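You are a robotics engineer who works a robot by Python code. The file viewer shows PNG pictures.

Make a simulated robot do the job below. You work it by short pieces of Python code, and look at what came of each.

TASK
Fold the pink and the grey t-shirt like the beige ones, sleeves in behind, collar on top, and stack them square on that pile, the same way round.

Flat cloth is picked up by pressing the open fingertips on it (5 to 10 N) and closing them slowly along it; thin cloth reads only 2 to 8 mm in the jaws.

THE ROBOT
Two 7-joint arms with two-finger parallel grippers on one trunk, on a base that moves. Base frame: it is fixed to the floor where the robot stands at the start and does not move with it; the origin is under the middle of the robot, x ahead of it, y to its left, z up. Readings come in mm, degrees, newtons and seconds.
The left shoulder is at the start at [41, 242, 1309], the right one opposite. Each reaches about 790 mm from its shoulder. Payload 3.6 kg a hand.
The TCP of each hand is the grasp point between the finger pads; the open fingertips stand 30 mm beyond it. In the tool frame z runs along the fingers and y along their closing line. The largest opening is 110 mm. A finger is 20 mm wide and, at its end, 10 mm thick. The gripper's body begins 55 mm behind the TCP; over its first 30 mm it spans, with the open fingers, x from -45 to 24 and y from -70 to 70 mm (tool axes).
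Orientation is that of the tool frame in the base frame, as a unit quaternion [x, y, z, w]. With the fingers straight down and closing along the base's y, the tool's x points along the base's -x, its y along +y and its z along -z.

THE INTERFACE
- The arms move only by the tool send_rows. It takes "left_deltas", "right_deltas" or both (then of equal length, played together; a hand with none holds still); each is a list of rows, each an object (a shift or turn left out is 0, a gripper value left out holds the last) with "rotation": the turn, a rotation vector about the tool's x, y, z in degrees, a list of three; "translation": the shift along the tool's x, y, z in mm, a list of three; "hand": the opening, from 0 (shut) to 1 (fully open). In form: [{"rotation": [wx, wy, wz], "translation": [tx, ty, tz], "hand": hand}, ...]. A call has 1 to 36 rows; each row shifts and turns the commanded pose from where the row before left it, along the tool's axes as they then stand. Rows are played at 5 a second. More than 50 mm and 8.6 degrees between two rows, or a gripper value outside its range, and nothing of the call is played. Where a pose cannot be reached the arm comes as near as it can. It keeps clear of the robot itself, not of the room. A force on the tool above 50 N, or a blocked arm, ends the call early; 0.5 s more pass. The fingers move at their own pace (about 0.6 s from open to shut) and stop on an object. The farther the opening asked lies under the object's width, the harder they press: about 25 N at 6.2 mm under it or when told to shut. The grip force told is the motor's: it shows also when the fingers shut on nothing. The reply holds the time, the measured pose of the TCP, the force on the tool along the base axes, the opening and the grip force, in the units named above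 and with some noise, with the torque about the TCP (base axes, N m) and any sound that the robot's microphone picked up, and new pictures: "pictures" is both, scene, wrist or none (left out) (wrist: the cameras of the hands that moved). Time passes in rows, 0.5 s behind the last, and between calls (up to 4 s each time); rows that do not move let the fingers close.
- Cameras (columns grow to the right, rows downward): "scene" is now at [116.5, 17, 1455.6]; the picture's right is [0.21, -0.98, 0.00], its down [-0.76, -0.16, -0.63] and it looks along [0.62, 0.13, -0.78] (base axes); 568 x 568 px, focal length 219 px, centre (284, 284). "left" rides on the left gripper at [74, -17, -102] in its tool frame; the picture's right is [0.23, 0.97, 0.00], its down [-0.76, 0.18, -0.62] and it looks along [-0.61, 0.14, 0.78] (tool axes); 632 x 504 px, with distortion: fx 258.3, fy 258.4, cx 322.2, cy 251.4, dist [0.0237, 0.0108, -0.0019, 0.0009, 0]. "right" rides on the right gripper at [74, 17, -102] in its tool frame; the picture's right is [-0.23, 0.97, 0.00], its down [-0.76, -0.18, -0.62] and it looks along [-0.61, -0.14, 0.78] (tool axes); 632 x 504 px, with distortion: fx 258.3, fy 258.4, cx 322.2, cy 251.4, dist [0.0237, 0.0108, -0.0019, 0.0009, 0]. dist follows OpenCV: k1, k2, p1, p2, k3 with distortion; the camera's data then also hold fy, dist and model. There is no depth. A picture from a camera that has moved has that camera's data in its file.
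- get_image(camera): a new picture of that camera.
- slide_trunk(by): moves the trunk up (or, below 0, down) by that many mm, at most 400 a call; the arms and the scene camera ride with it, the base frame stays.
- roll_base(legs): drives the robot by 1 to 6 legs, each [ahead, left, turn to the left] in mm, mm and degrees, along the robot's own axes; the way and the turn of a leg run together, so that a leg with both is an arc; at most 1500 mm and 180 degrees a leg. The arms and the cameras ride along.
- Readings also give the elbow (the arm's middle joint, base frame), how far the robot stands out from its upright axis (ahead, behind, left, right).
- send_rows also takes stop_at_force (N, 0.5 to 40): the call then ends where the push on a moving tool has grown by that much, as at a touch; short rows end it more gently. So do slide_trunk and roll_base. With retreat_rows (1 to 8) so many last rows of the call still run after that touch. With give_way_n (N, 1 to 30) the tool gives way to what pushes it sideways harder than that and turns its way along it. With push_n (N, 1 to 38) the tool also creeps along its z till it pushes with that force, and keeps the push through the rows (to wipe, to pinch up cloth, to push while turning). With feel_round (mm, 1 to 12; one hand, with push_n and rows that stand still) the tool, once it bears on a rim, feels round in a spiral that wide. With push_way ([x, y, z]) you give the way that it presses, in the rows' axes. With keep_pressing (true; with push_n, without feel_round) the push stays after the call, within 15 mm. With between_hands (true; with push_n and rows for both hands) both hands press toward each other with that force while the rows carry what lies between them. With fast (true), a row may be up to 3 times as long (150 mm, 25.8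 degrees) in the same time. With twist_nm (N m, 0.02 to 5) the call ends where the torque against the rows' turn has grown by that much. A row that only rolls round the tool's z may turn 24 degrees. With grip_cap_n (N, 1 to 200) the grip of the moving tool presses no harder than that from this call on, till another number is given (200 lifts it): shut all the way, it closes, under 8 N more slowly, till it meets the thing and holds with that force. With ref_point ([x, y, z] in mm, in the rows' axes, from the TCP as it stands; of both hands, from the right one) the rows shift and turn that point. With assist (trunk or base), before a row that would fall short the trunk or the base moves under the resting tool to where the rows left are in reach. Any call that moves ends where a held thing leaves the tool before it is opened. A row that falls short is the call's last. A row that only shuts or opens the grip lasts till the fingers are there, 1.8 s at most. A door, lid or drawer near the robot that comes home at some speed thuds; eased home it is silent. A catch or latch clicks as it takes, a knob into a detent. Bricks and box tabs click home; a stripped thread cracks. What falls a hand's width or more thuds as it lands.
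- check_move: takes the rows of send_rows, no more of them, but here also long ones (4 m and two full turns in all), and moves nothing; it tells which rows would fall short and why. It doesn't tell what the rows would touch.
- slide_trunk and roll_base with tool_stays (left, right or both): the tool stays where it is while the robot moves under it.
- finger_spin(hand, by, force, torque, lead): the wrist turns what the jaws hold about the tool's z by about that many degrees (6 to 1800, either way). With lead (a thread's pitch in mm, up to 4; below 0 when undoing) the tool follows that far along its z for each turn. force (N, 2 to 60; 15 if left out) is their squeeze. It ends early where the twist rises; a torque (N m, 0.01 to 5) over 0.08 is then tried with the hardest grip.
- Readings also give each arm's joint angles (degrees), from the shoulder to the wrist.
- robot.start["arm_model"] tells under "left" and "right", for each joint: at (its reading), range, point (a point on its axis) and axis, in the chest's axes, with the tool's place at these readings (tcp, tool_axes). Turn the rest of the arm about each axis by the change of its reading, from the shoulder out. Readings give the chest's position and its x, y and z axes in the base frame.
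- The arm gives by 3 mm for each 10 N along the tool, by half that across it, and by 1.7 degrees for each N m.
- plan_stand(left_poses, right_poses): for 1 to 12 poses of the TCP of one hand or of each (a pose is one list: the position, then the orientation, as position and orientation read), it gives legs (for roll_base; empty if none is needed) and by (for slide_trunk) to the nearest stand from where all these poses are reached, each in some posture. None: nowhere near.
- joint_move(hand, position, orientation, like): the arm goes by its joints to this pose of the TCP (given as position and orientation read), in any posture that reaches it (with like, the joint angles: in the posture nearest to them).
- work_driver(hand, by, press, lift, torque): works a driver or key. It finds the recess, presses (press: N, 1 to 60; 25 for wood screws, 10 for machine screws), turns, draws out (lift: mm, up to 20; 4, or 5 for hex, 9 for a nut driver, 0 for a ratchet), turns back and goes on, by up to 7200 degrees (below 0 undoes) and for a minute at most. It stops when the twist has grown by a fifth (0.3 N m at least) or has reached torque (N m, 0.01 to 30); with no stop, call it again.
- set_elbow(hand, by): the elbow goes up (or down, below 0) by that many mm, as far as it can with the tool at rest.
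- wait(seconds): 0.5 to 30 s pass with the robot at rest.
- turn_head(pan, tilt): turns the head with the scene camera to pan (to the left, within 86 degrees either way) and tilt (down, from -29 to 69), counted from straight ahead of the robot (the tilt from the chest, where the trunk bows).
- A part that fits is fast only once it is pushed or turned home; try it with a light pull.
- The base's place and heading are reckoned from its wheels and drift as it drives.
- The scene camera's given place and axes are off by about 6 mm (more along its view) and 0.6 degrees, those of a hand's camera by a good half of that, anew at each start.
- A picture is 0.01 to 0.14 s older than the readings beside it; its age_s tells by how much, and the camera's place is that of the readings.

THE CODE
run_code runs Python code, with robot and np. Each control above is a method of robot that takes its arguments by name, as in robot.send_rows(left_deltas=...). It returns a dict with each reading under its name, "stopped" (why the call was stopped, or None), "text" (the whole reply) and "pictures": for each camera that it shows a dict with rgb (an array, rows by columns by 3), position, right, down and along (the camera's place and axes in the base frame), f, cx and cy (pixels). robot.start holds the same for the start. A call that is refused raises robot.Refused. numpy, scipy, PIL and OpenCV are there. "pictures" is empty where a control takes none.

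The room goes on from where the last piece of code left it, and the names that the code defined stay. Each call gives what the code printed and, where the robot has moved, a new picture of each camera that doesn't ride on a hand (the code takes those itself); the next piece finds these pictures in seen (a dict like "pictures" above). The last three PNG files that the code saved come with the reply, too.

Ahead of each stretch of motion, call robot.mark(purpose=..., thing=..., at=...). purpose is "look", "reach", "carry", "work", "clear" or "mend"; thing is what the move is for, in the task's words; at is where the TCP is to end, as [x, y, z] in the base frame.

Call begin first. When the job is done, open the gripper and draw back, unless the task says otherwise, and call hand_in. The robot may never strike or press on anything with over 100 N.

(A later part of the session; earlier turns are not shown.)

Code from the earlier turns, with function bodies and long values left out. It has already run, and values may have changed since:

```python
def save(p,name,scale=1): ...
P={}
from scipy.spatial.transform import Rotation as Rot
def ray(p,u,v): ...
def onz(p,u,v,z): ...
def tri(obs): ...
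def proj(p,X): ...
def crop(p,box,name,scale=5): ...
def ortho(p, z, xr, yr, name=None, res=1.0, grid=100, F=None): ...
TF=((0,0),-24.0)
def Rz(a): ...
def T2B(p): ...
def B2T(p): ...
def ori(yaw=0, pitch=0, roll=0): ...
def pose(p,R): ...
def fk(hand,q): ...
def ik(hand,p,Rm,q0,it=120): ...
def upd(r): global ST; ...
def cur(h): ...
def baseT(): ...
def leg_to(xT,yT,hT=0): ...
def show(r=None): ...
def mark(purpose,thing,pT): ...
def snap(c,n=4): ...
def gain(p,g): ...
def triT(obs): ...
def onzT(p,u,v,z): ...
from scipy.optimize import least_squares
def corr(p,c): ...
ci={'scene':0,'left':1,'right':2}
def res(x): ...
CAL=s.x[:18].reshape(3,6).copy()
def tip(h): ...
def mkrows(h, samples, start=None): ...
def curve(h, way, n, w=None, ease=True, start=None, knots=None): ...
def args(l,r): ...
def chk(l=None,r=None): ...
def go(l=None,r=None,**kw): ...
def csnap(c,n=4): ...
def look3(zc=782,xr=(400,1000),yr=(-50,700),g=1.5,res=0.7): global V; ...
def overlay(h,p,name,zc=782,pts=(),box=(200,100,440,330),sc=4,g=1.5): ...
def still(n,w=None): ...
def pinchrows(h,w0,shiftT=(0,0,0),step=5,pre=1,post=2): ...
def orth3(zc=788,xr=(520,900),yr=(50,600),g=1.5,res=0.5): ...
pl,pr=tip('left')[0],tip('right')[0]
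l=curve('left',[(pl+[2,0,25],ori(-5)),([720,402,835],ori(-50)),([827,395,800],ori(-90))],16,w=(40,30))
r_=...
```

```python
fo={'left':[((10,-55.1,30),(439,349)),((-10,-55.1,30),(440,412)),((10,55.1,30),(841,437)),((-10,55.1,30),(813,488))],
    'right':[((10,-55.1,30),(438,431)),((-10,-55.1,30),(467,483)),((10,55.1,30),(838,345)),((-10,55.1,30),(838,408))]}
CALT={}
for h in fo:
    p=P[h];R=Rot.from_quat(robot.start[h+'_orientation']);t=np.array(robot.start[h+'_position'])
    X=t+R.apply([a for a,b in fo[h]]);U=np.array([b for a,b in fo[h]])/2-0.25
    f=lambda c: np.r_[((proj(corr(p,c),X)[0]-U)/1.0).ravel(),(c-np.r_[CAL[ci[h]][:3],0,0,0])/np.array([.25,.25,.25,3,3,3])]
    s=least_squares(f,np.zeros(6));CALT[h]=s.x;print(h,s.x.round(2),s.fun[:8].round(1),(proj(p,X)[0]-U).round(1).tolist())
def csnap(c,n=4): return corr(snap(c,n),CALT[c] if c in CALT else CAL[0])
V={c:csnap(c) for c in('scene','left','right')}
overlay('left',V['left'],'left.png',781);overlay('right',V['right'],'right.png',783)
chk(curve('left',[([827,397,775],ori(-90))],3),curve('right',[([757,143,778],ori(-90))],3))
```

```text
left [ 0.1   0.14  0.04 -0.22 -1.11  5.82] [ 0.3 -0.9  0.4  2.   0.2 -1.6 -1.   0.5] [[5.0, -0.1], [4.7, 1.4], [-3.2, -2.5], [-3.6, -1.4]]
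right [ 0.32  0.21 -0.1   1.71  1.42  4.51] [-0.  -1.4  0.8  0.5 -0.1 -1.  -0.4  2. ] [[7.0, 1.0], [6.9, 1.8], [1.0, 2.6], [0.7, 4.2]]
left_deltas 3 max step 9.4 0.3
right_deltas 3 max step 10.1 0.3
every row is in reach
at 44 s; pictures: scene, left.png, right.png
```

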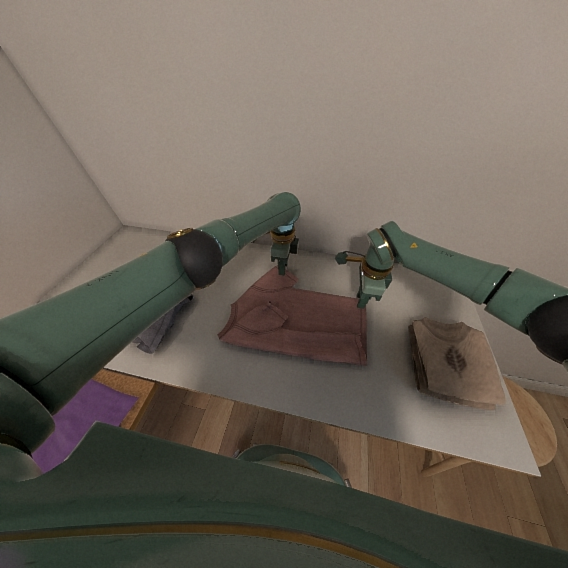

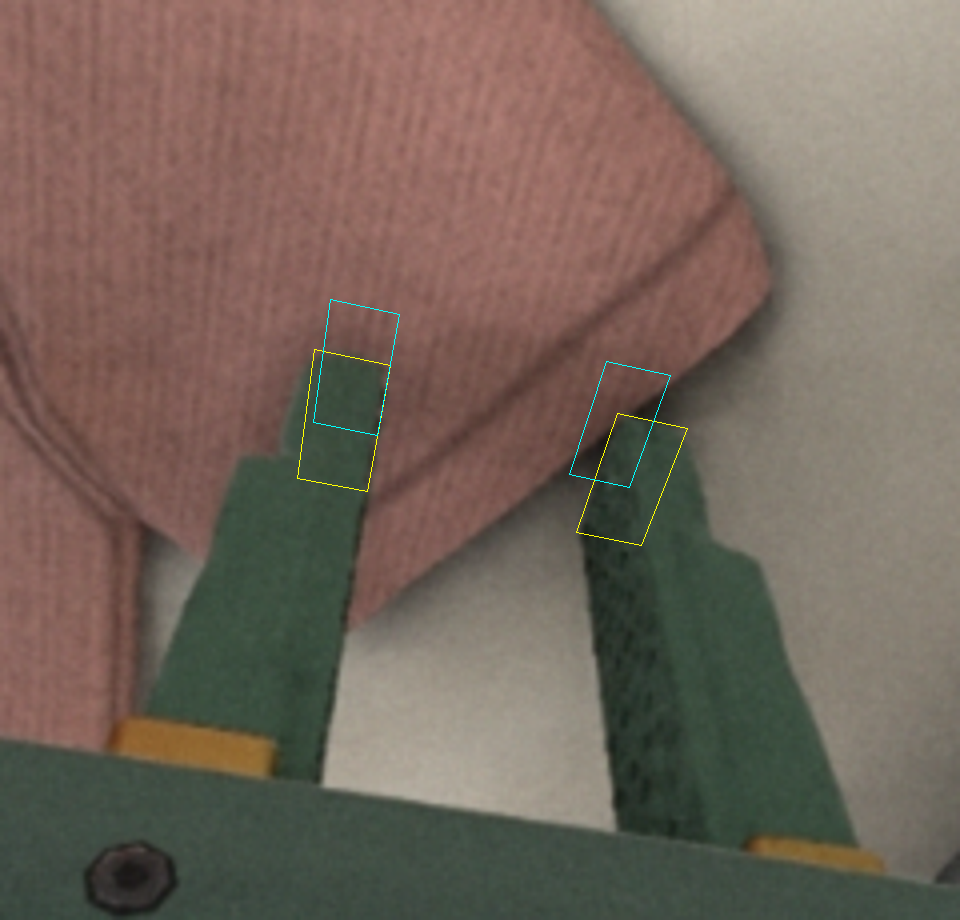

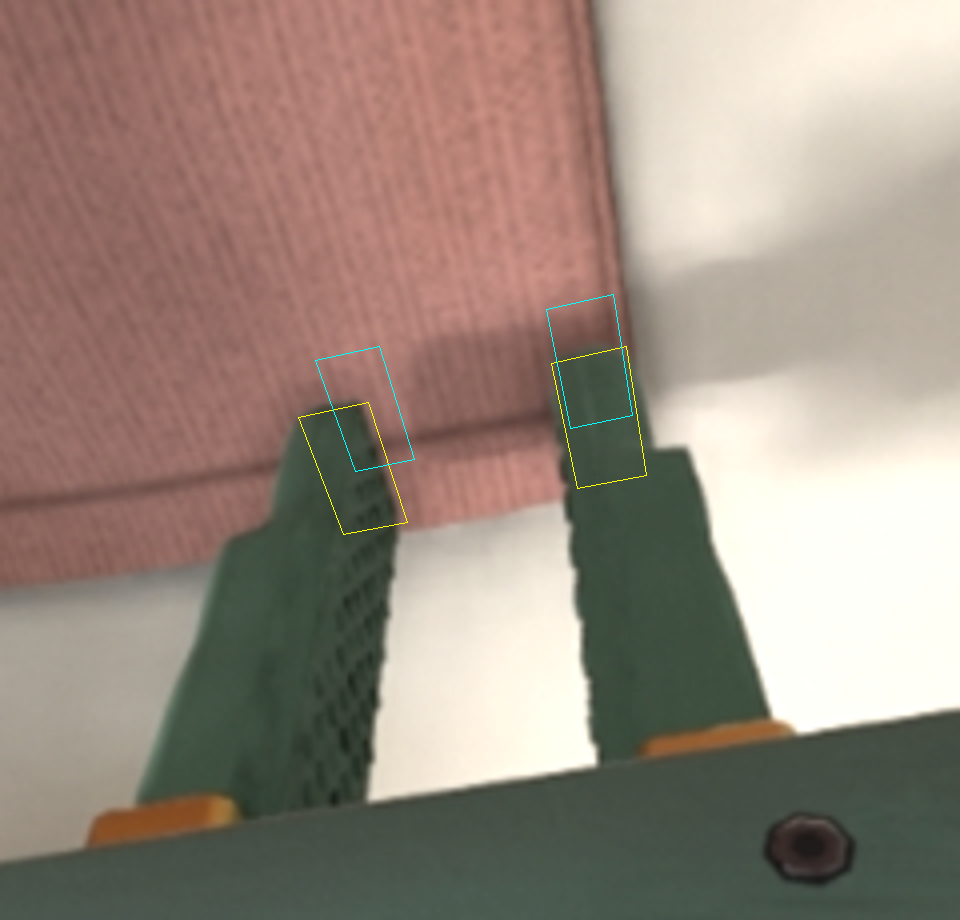

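```python
mark('work','pink t-shirt',[812,398,810])
go(curve('left',[([825,398,783],ori(-90))],3),curve('right',[([756,142,786],ori(-90))],3))
def same(a,b):
    n=max(len(a),len(b));return a+still(n-len(a),0),b+still(n-len(b),0)
a,b=same(pinchrows('left',31,(-13,0,0),pre=5,post=3),pinchrows('right',26,(-11,0,0),pre=5,post=3))
r=upd(robot.send_rows(left_deltas=a,right_deltas=b,push_n=7));show(r)
look3(zc=783)
```

```text
stopped: None
left joints allow a turn about the tool's z of: [130.0, -220.0] | right joints allow a turn about the tool's z of: [250.0, -110.0]
left [824.7 398.1 812.5] z [-0.01 -0.   -1.  ] y [ 1.   -0.   -0.01] F [ 0.1  0.  -0.1] w 31.3 g 0.0 q [ 77  -1 -72  21  92 -91 -41] el [ 558.  478. 1083.]
right [756.  142.4 817.1] z [ 0.  0. -1.] y [ 1.   -0.01  0.  ] F [-0.5  0.2 -0.1] w 25.6 g 0.1 q [  76   19  -85   65 -137   94  -71] el [ 543.  -45. 1073.]
t 45.6 base [196. 270.] -0.4 chest [ 245.  272. 1191.] bow 8.3 [-303.0, 460.0]
stopped: None
left joints allow a turn about the tool's z of: [140.0, -200.0] | right joints allow a turn about the tool's z of: [250.0, -110.0]
left [813.  397.2 807.7] z [ 0.   -0.01 -1.  ] y [ 1. -0.  0.] F [1.9 0.4 6.8] w 4.7 g 6.9 q [ 74   5 -72  34  92 -93 -34] el [ 554.  510. 1068.]
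right [745.7 143.1 813.1] z [ 0.01  0.   -1.  ] y [ 1.   -0.01  0.01] F [0.9 0.2 7.4] w 5.0 g 3.6 q [  75   20  -86   68 -137   93  -68] el [ 540.  -52. 1070.]
t 48.5 base [196. 270.] -0.4 chest [ 244.  272. 1191.] bow 8.2 [-303.0, 460.0]
at 49 s; pictures: scene, o1.png, left.png, right.png
```

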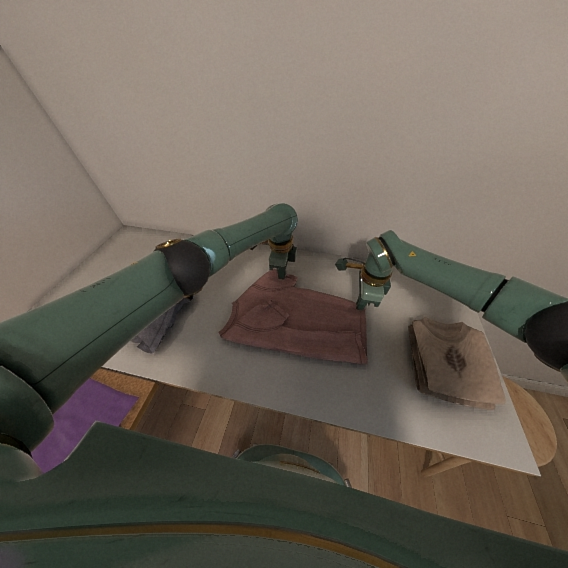

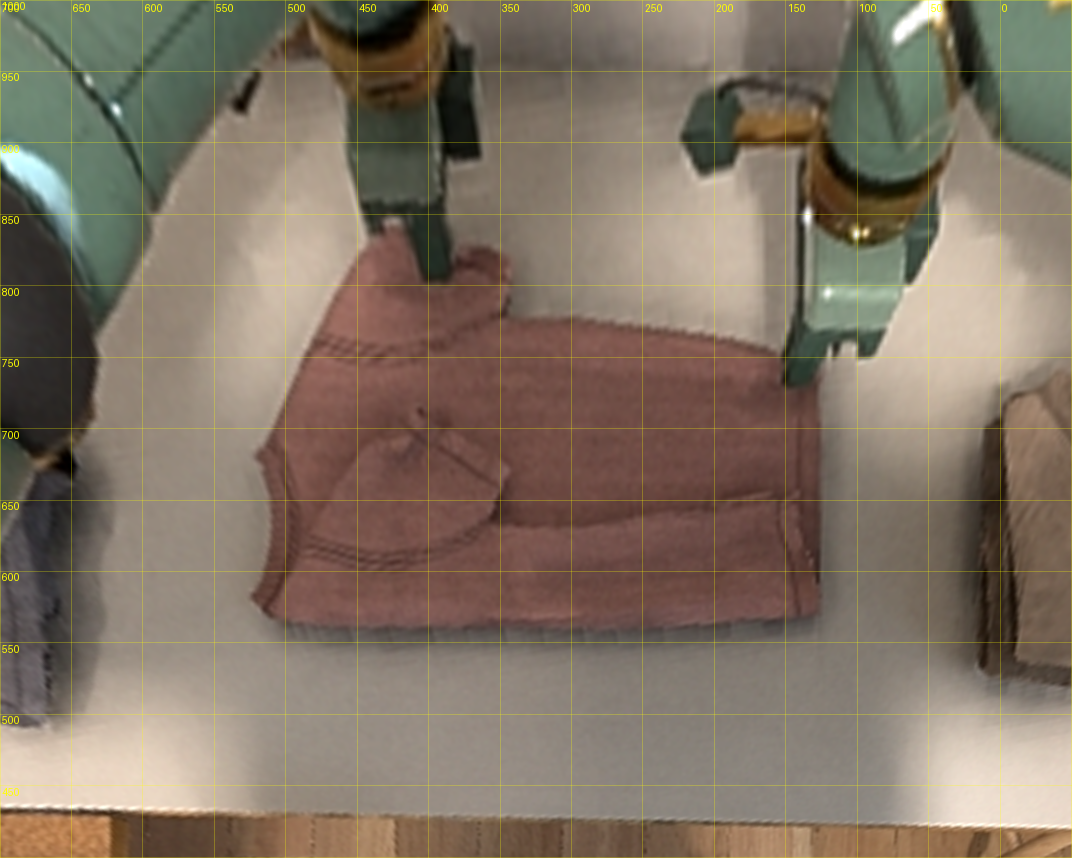

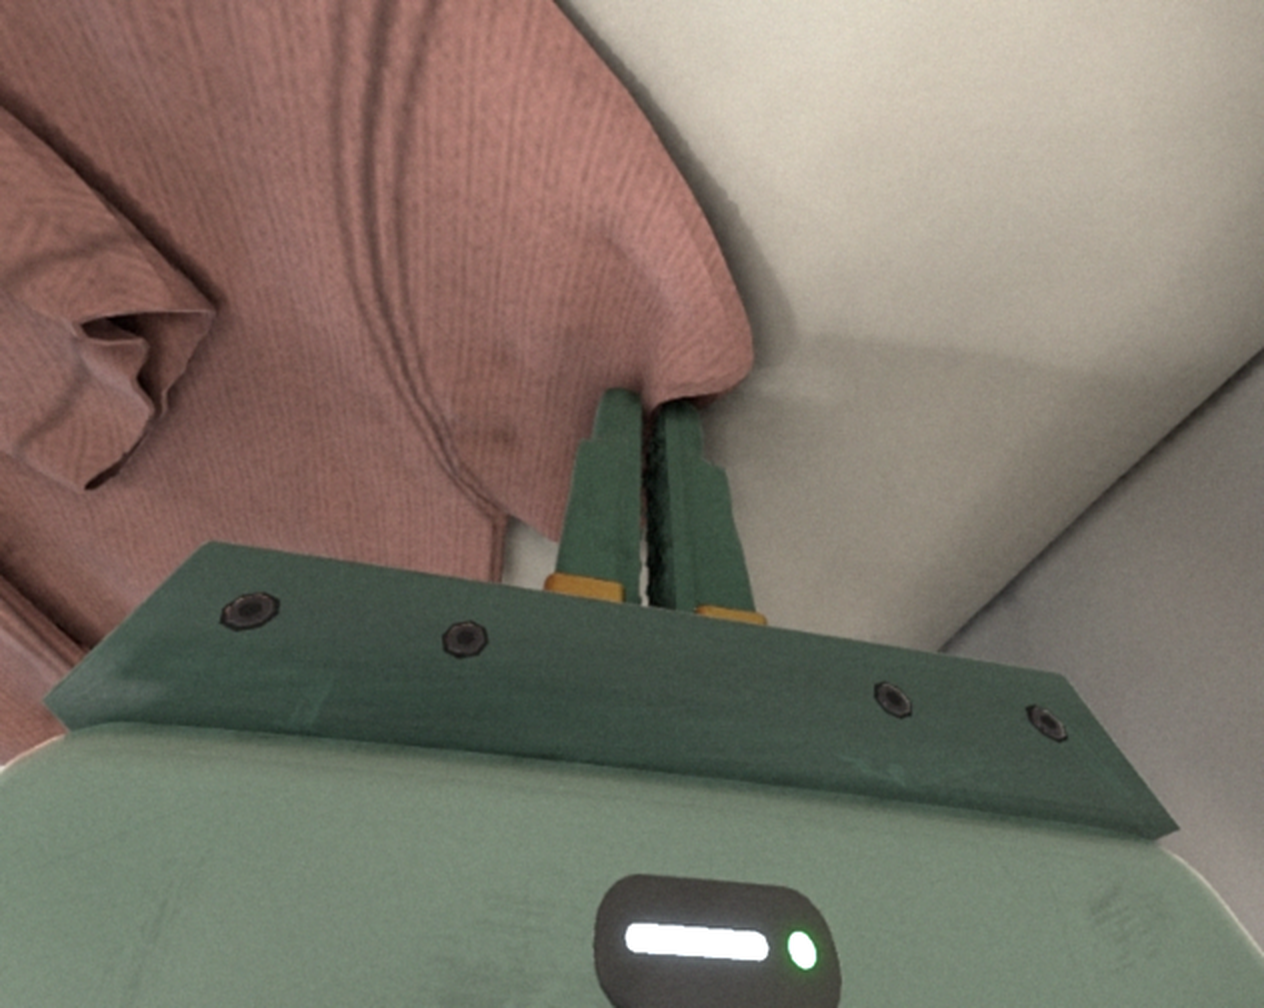

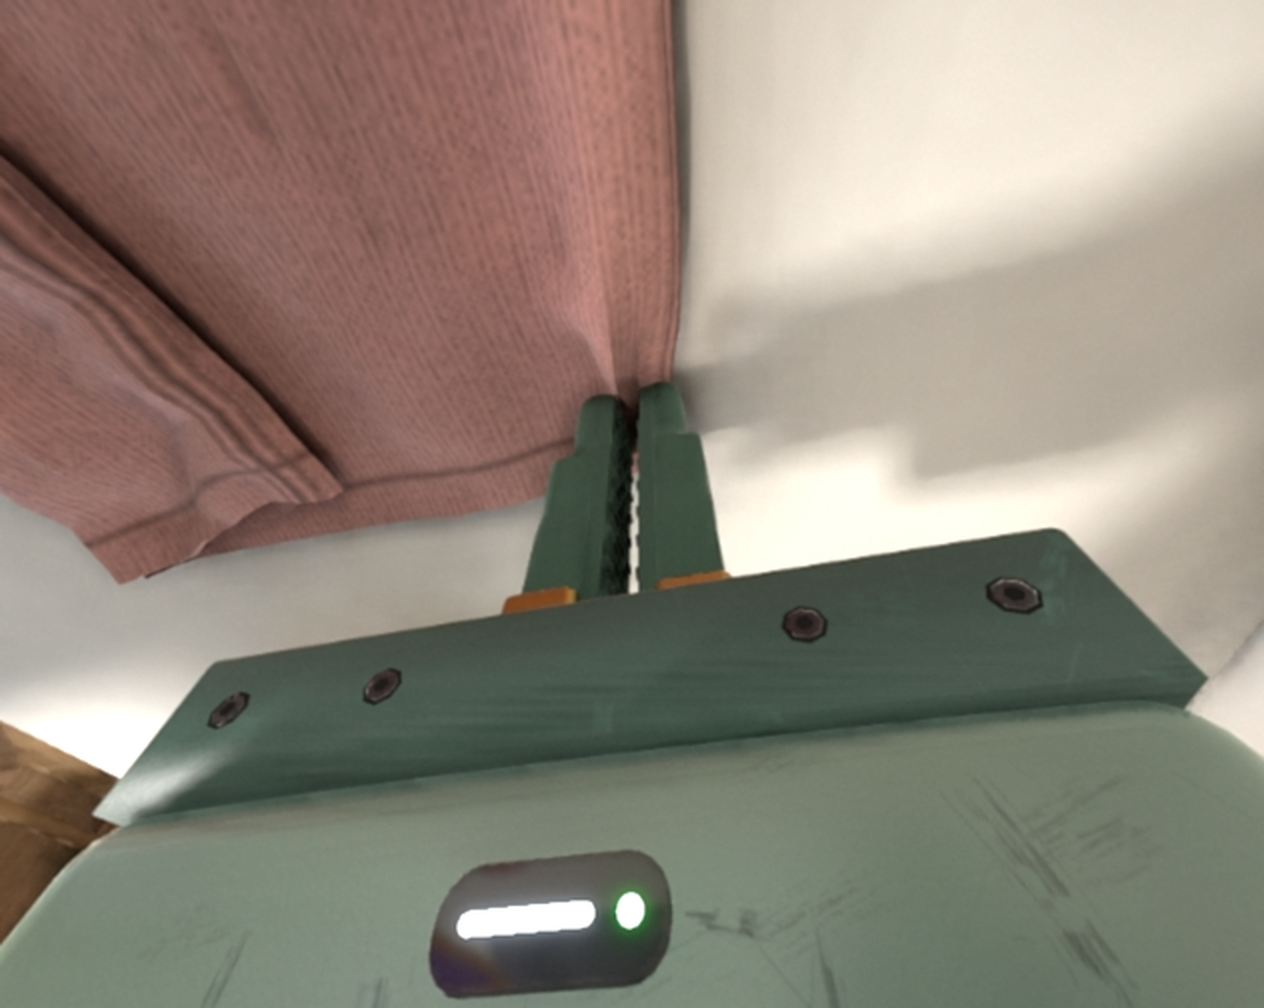

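```python
mark('work','pink t-shirt',[645,398,828])
hold=lambda h,n,w=0:[(tip(h)[0],tip(h)[1],w)]*n
l=hold('left',2)+curve('left',[([802,398,808],ori(-90,4)),([765,398,836],ori(-90,14)),([722,398,842],ori(-90,25)),([690,398,830],ori(-90,33)),([666,398,808],ori(-90,40))],15,w=0)
r_=hold('right',2)+curve('right',[([742,143,794],ori(-90,5)),([730,143,803],ori(-90,16)),([714,143,807],ori(-90,28)),([701,143,806],ori(-90,37)),([690,143,802],ori(-90,45))],15,w=0)
chk(l,r_)
```

```text
left_deltas 17 max step 17.2 3.8
right_deltas 17 max step 7.3 3.9
right hand would fall short: row 14, 15, 16, 17 (row 14: joint 3, 5 at its end (1 is at the shoulder); short by 6.0 mm and 3.0 degrees; another posture of the arm reaches the last pose; with assist the robot looks for a place from which the rows are in reach)
at 49 s; pictures: scene
```

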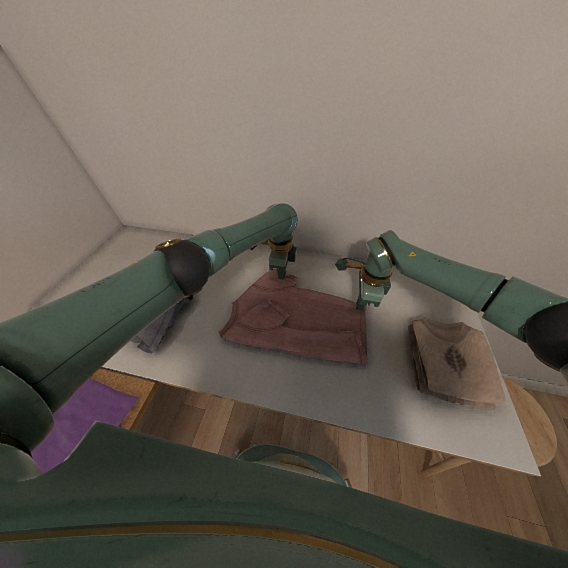

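```python
r_=hold('right',2)+curve('right',[([742,143,794],ori(-90,4)),([730,143,803],ori(-90,12)),([714,143,807],ori(-90,20)),([701,143,806],ori(-90,26)),([690,143,801],ori(-90,30))],15,w=0)
t=robot.check_move(**args(l,r_))['text'];print(t)
if 'every row' in t:
    go(l,r_)
    V={c:csnap(c) for c in('scene','left','right')};orth3(zc=788,xr=(480,860))
```

```text
every row is in reach
stopped: None
left joints allow a turn about the tool's z of: [240.0, -210.0] | right joints allow a turn about the tool's z of: [180.0, -190.0]
left [645.1 398.1 828. ] z [ 0.64  0.   -0.77] y [0.77 0.   0.64] F [-0.1 -0.4  0.1] w 4.3 g 6.3 q [  56   38  -86  120   40 -100   27] el [ 463.  679. 1009.]
right [674.4 142.9 824.1] z [ 0.49  0.   -0.87] y [0.87 0.   0.49] F [0.1 0.1 0. ] w 2.9 g 24.7 q [  92   29 -122  110 -164   74   -7] el [ 542. -101. 1142.]
t 52.4 base [196. 270.] -0.4 chest [ 245.  272. 1190.] bow 8.3 [-303.0, 460.0]
at 52 s; pictures: scene, o1.png, o2.png, o3.png
```

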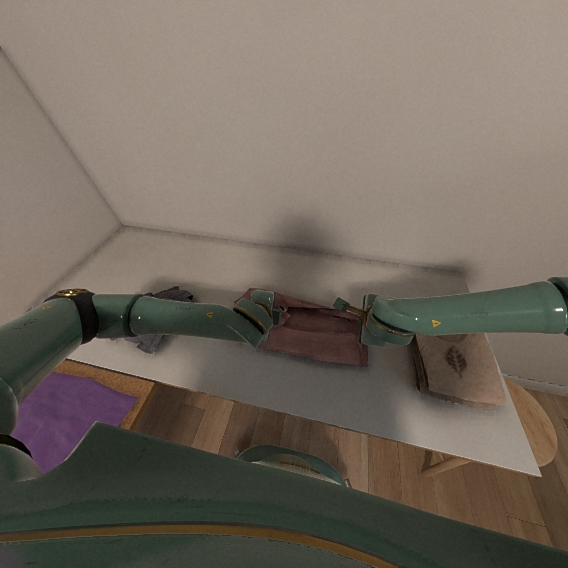

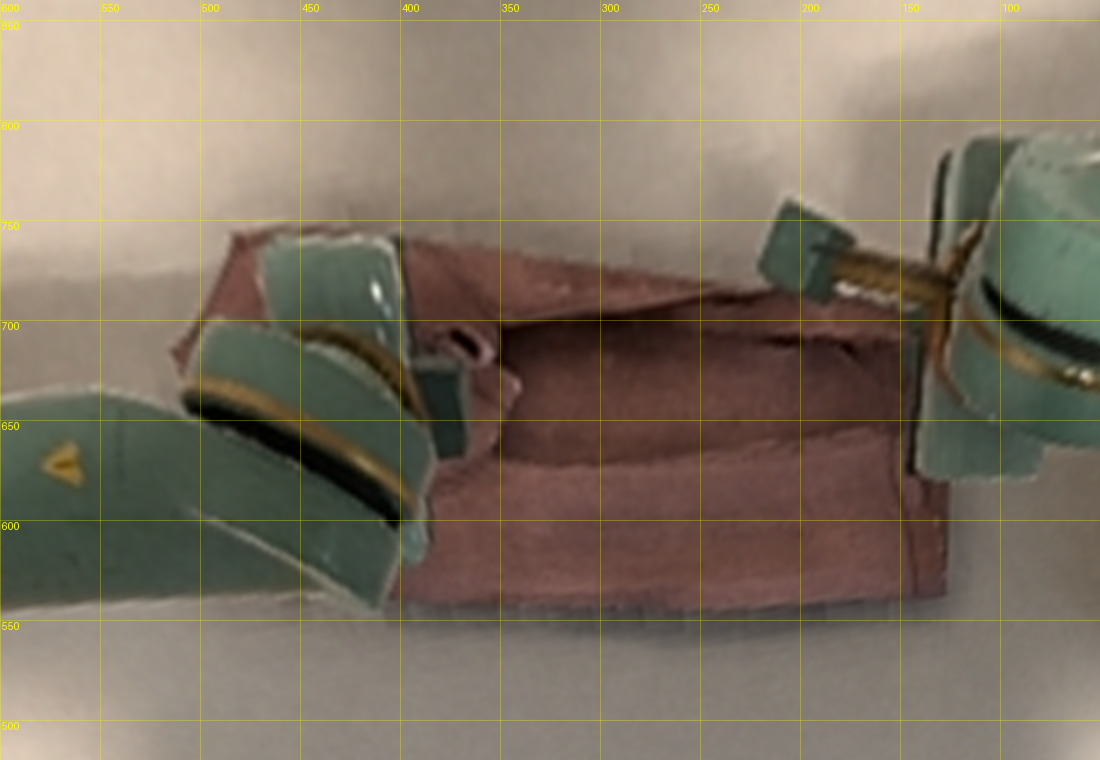

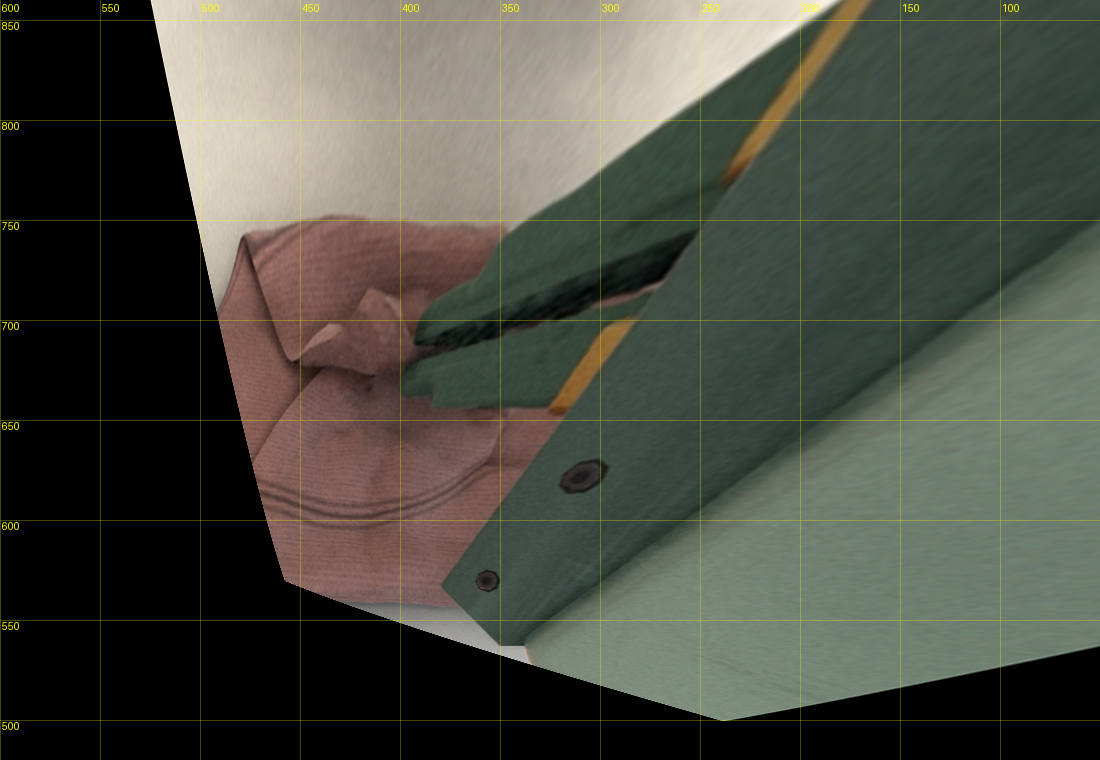

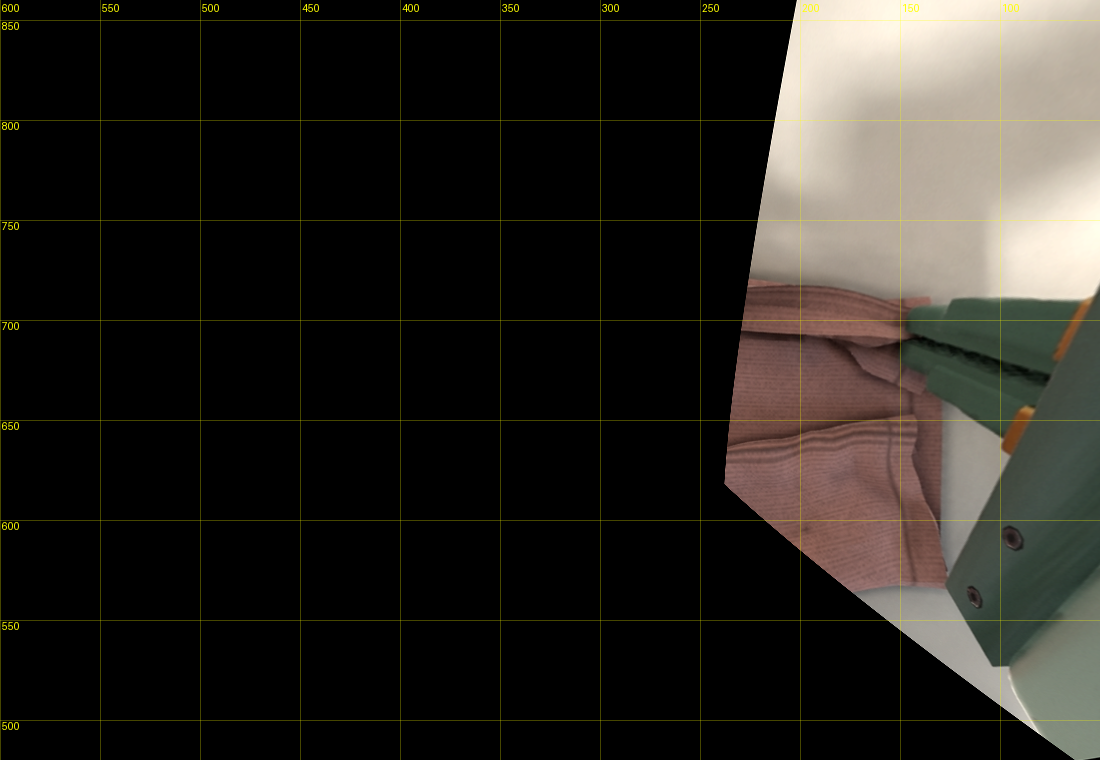

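```python
mark('work','pink t-shirt',[600,398,830])
l=curve('left',[([642,398,811],ori(-90,41)),([620,398,806],ori(-90,42))],6,w=0)
r_=curve('right',[([682,143,800],ori(-90,29)),([674,143,799],ori(-90,28))],6,w=0)
t=robot.check_move(**args(l,r_))['text'];print(t)
if 'every row' in t:
    go(l,r_)
    V={c:csnap(c) for c in('scene','left','right')}
    ortho(gain(V['scene'],1.5),788,(480,860),(50,600),'o1.png',0.5,F=TF,grid=50)
    ortho(gain(V['left'],1.5),790,(480,860),(250,600),'o2.png',0.5,F=TF,grid=50)
    save(gain(V['right'],1.4),'right.png',2)
```

```text
every row is in reach
stopped: None
left joints allow a turn about the tool's z of: [250.0, -210.0] | right joints allow a turn about the tool's z of: [180.0, -190.0]
left [600.5 398.5 828.3] z [ 0.67  0.   -0.75] y [ 0.75 -0.    0.67] F [0.1 0.1 0.1] w 4.3 g 5.5 q [  50   39  -88  127   36 -107   33] el [443. 684. 993.]
right [659.7 142.4 825.7] z [ 0.47 -0.01 -0.88] y [0.88 0.   0.47] F [-0.  -0.2  0.1] w 2.9 g 24.9 q [  93   29 -122  113 -163   76   -7] el [ 542. -102. 1144.]
t 54.5 base [196. 270.] -0.4 chest [ 245.  272. 1190.] bow 8.3 [-303.0, 460.0]
at 55 s; pictures: scene, o1.png, o2.png, right.png
```

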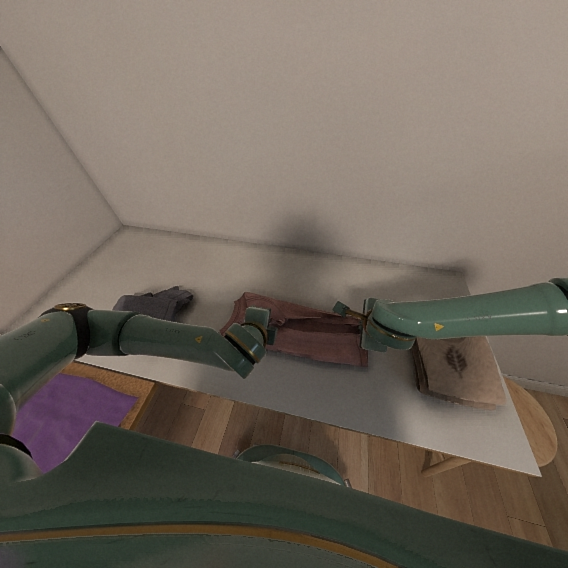

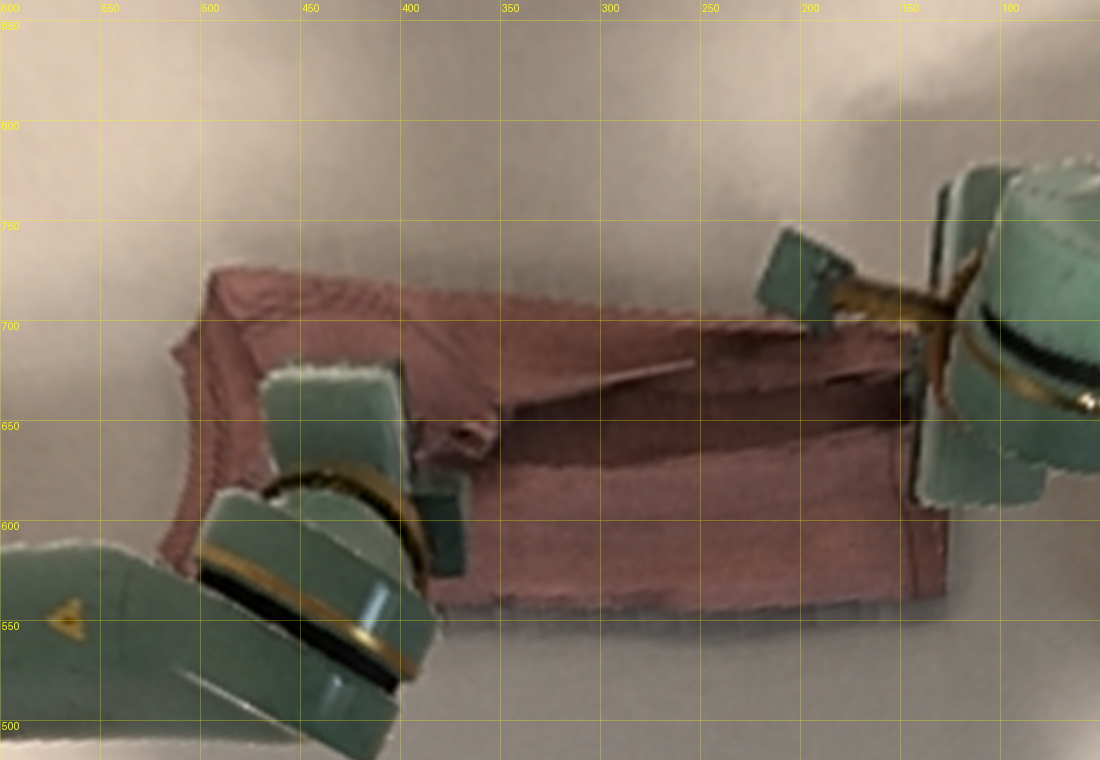

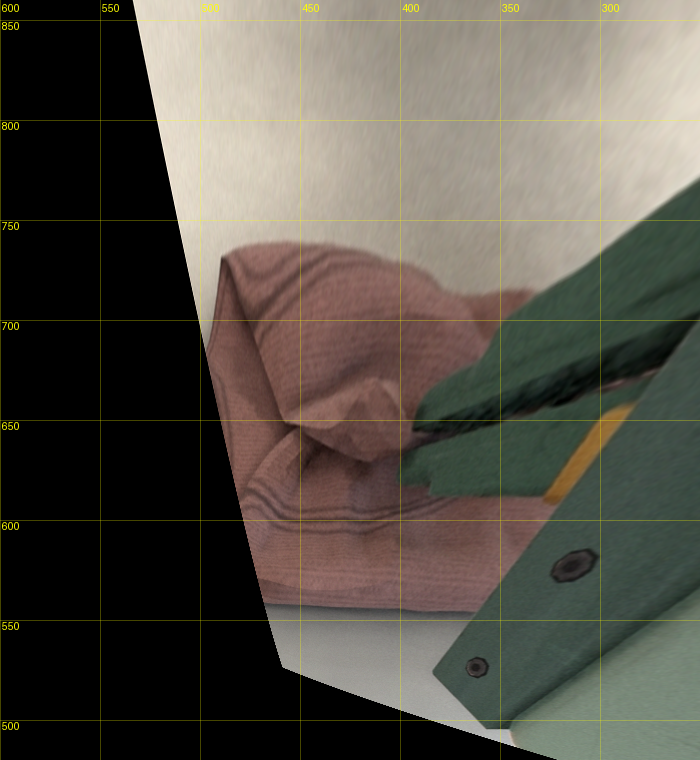

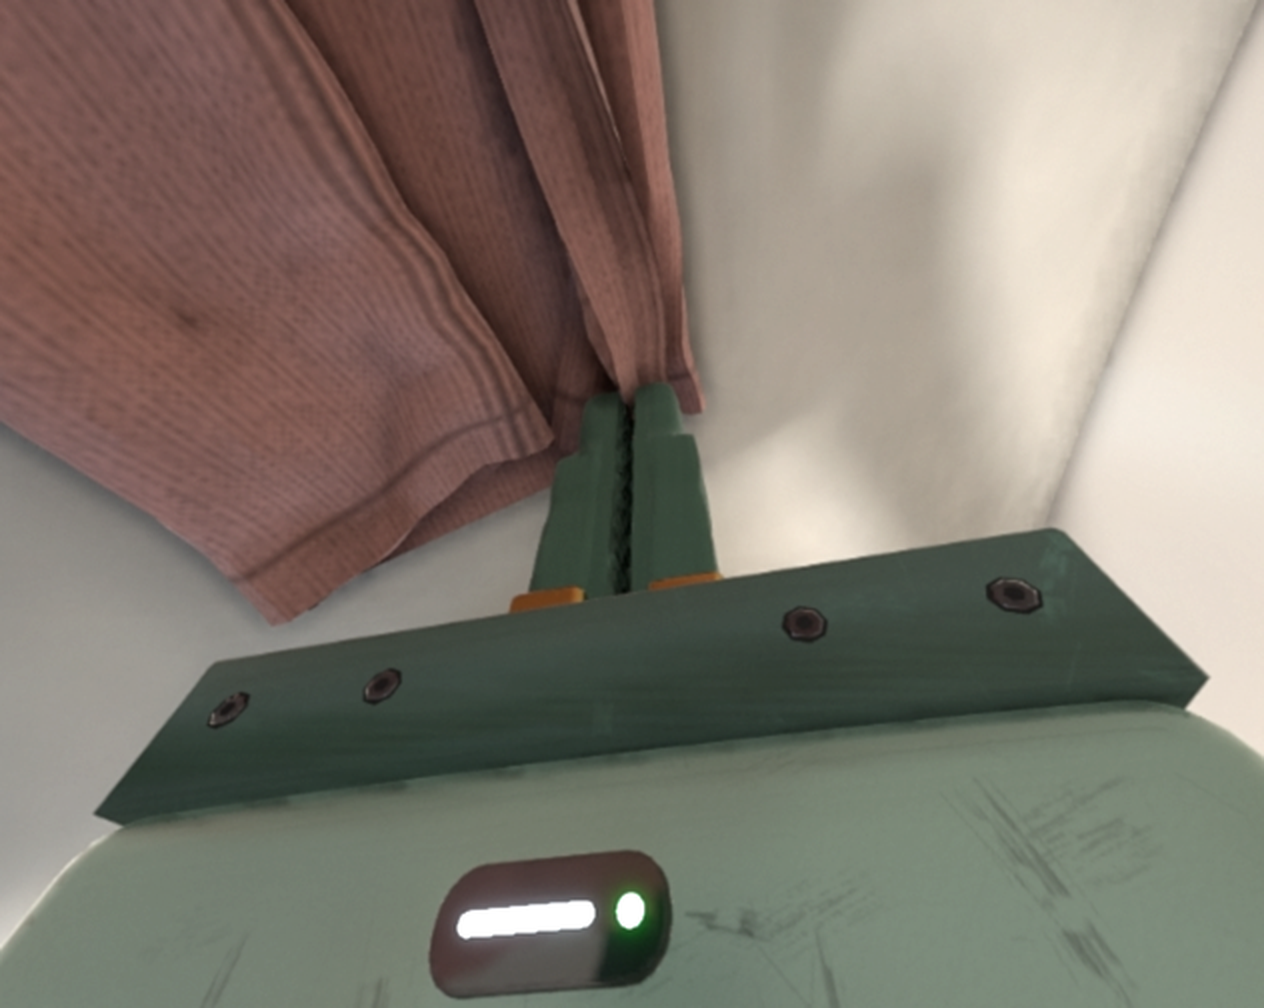

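```python
mark('clear','pink t-shirt',[560,400,880])
pl,pr=tip('left')[0],tip('right')[0]
l1=curve('left',[(pl+[0,0,4],ori(-90,36))],4,w=30,ease=False)
r1=curve('right',[(pr+[0,0,-1],ori(-90,12))],4,w=32,ease=False)
l2=curve('left',[([595,398,808],ori(-90,22)),([570,398,812],ori(-90,10)),([560,400,850],ori(-90,0))],10,start=l1[-1][:2])
r2=curve('right',[([660,146,796],ori(-90,0)),([635,148,797],ori(-90,0)),([622,148,835],ori(-90,0))],10,start=r1[-1][:2])
l,r_=l1+l2,r1+r2
t=robot.check_move(**args(l,r_))['text'];print(t)
if 'every row' in t:
    go(l,r_)
    V={c:csnap(c) for c in('scene','left','right')}
    ortho(gain(V['scene'],1.5),788,(480,860),(50,600),'o1.png',0.5,F=TF,grid=50)
    save(gain(V['left'],1.4),'left.png',2)
    save(gain(V['right'],1.4),'right.png',2)
```

```text
every row is in reach
stopped: None
left joints allow a turn about the tool's z of: [220.0, -140.0] | right joints allow a turn about the tool's z of: [230.0, -150.0]
left [559.5 399.9 879.8] z [ 0.01 -0.   -1.  ] y [ 1.   -0.    0.01] F [ 0.   0.  -0.3] w 30.2 g 0.1 q [  67   38  -79  124  104 -117   32] el [ 494.  682. 1055.]
right [622.2 147.9 864.3] z [ 0.01  0.01 -1.  ] y [ 1.   -0.    0.01] F [-0.2  0.  -0.4] w 31.7 g 0.2 q [  98   30 -115  108 -121   78  -32] el [ 544. -106. 1174.]
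t 58.3 base [196. 270.] -0.4 chest [ 245.  272. 1190.] bow 8.3 [-303.0, 460.0]
at 58 s; pictures: scene, o1.png, left.png, right.png
```

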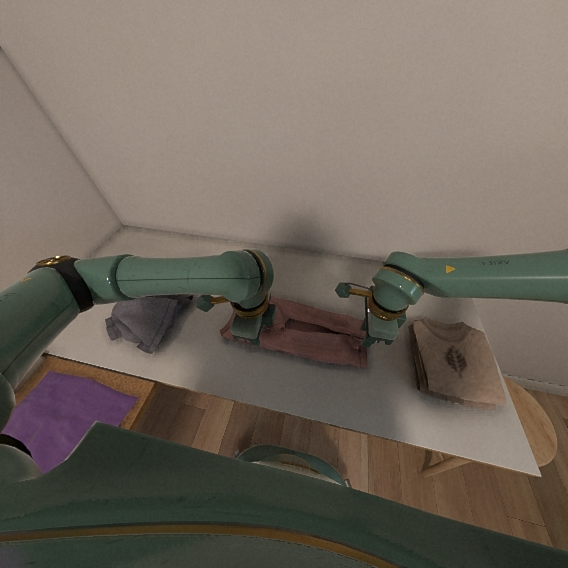

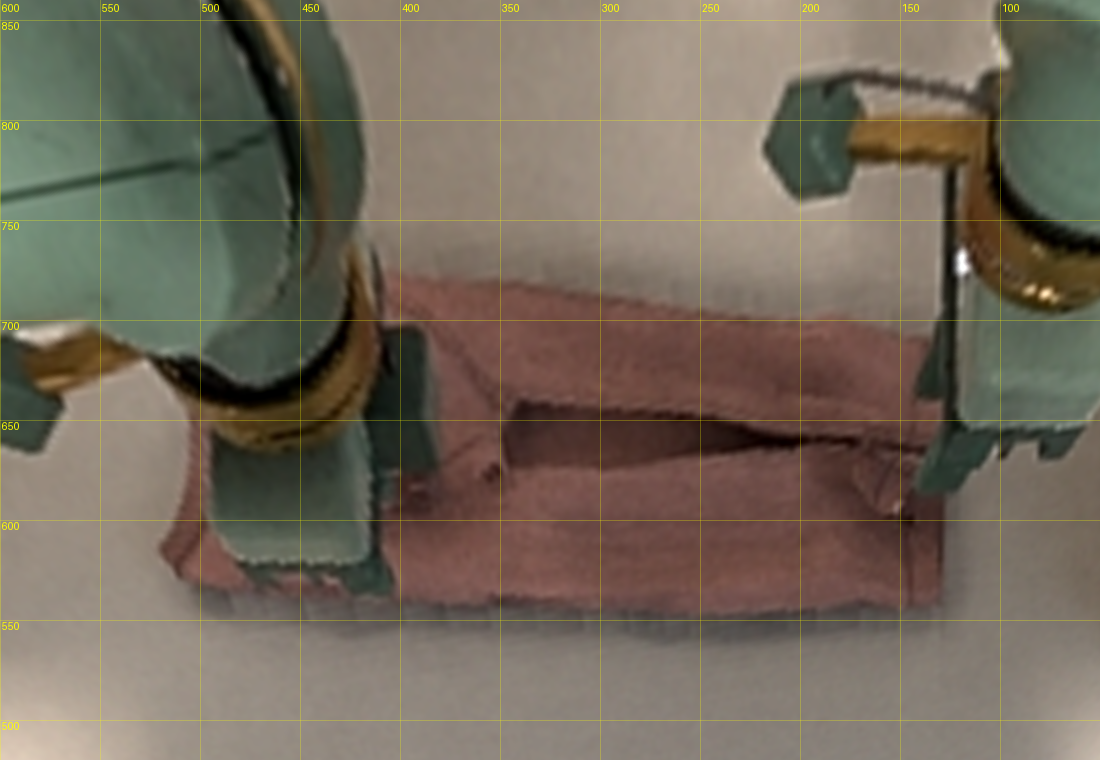

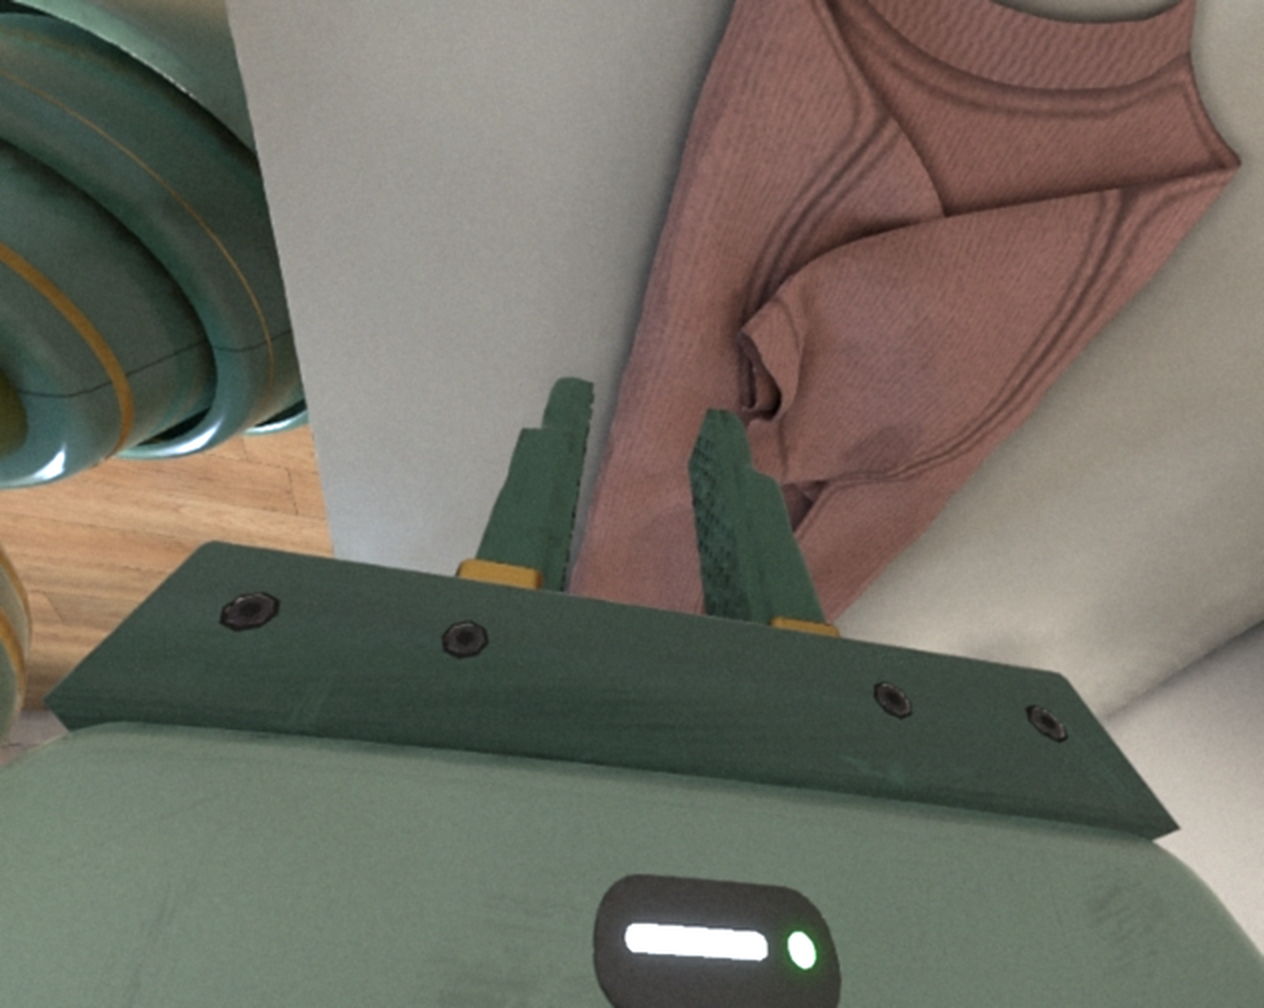

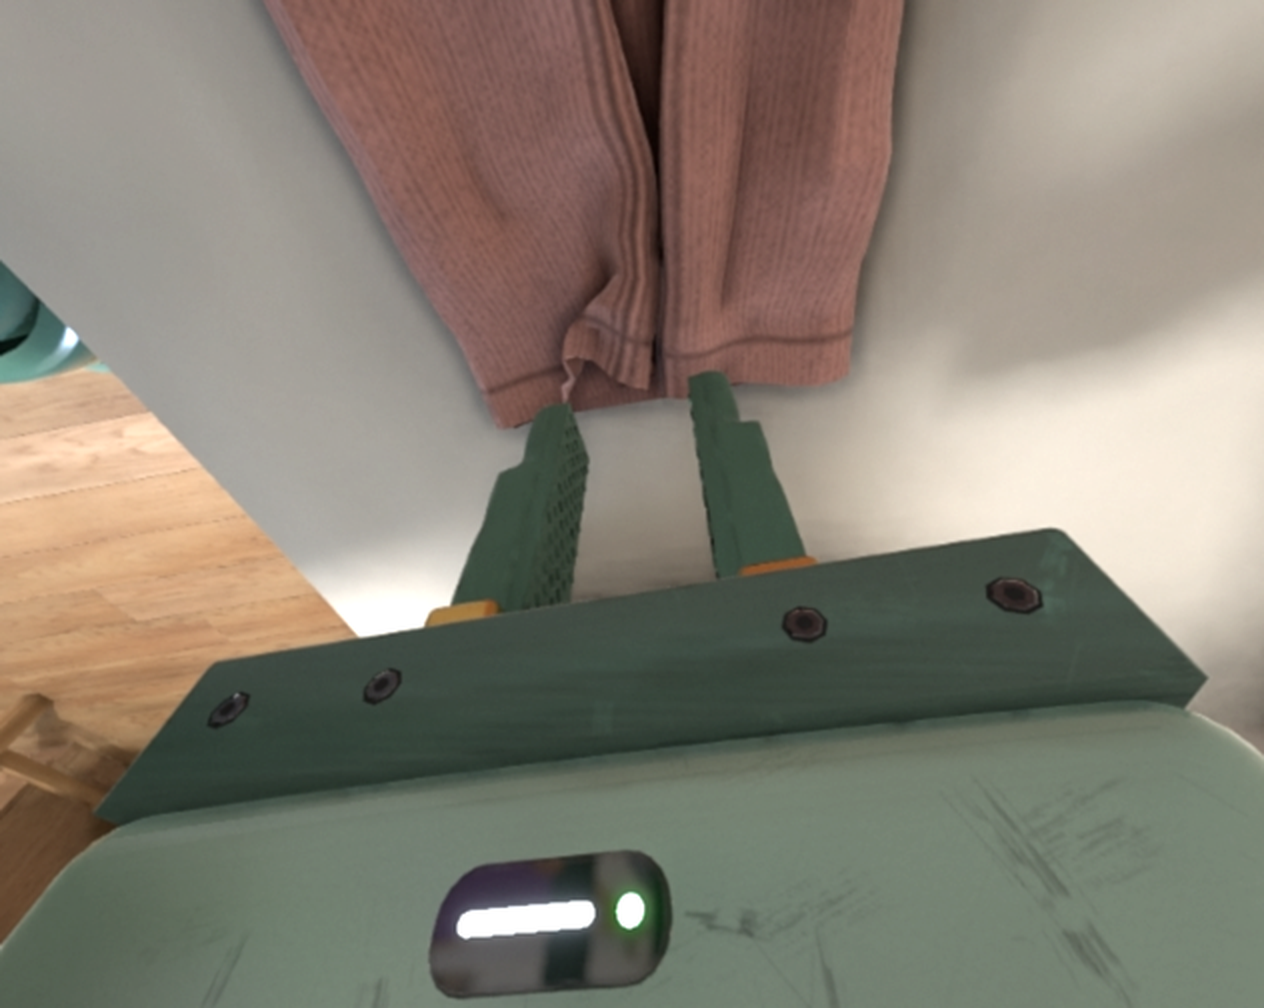

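```python
ortho(gain(V['left'],1.4),789,(480,800),(250,560),'o2.png',0.4,F=TF,grid=50)
ortho(gain(V['right'],1.4),787,(480,800),(80,380),'o3.png',0.4,F=TF,grid=50)
def lean(yaw,pitch=0,out=0):
    # out>0: fingers lean to +y (wrist to the right); applied before pitch
    return ori(yaw,pitch,out)
def probe(L_,R2_):
    a={}
    if L_: a['left_deltas']=mkrows('left',[(np.array(p,float),R,None) for p,R in L_])
    if R2_: a['right_deltas']=mkrows('right',[(np.array(p,float),R,None) for p,R in R2_])
    return robot.check_move(**a)['text']
for yc in (270,350):
  for x0 in (500,470,450):
    for out in (12,20):
        L_=[([560,yc+58,850],ori(-90,0,-out)),([x0,yc+58,780],ori(-90,0,-out)),([x0,yc+58,900],ori(-90,-10,-out)),([x0,yc+58,960],ori(-90,-15,-out)),([600,yc+58,900],ori(-90,-25,-out)),([690,yc+58,805],ori(-90,-30,-out))]
        R3=[([560,yc-58,850],ori(-90,0,out)),([x0,yc-58,780],ori(-90,0,out)),([x0,yc-58,900],ori(-90,-10,out)),([x0,yc-58,960],ori(-90,-15,out)),([600,yc-58,900],ori(-90,-25,out)),([690,yc-58,805],ori(-90,-30,out))]
        print(yc,x0,out,probe(L_,R3)[:330])
```

```text
270 500 12 every row is in reach
270 500 20 every row is in reach
270 470 12 every row is in reach
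270 470 20 every row is in reach
270 450 12 every row is in reach
270 450 20 every row is in reach
350 500 12 right hand would fall short: row 6 (row 6: the arm is stretched; short by 8.0 mm and 0.0 degrees; the last pose is in reach with the trunk moved by -100.0 mm; with assist the robot looks for a place from which the rows are in reach)
350 500 20 every row is in reach
350 470 12 right hand would fall short: row 6 (row 6: the arm is stretched; short by 8.0 mm and 0.0 degrees; the last pose is in reach with the trunk moved by -100.0 mm; with assist the robot looks for a place from which the rows are in reach)
350 470 20 every row is in reach
350 450 12 right hand would fall short: row 6 (row 6: the arm is stretched; short by 8.0 mm and 0.0 degrees; the last pose is in reach with the trunk moved by -100.0 mm; with assist the robot looks for a place from which the rows are in reach)
350 450 20 left hand would fall short: row 3, 4 (row 3: joint 4 at its end (1 is at the shoulder); short by 31.0 mm and 2.0 degrees; another posture of the arm reaches the last pose; with assist the robot looks for a place from which the rows are in reach)
at 58 s; pictures: scene, o2.png, o3.png
```

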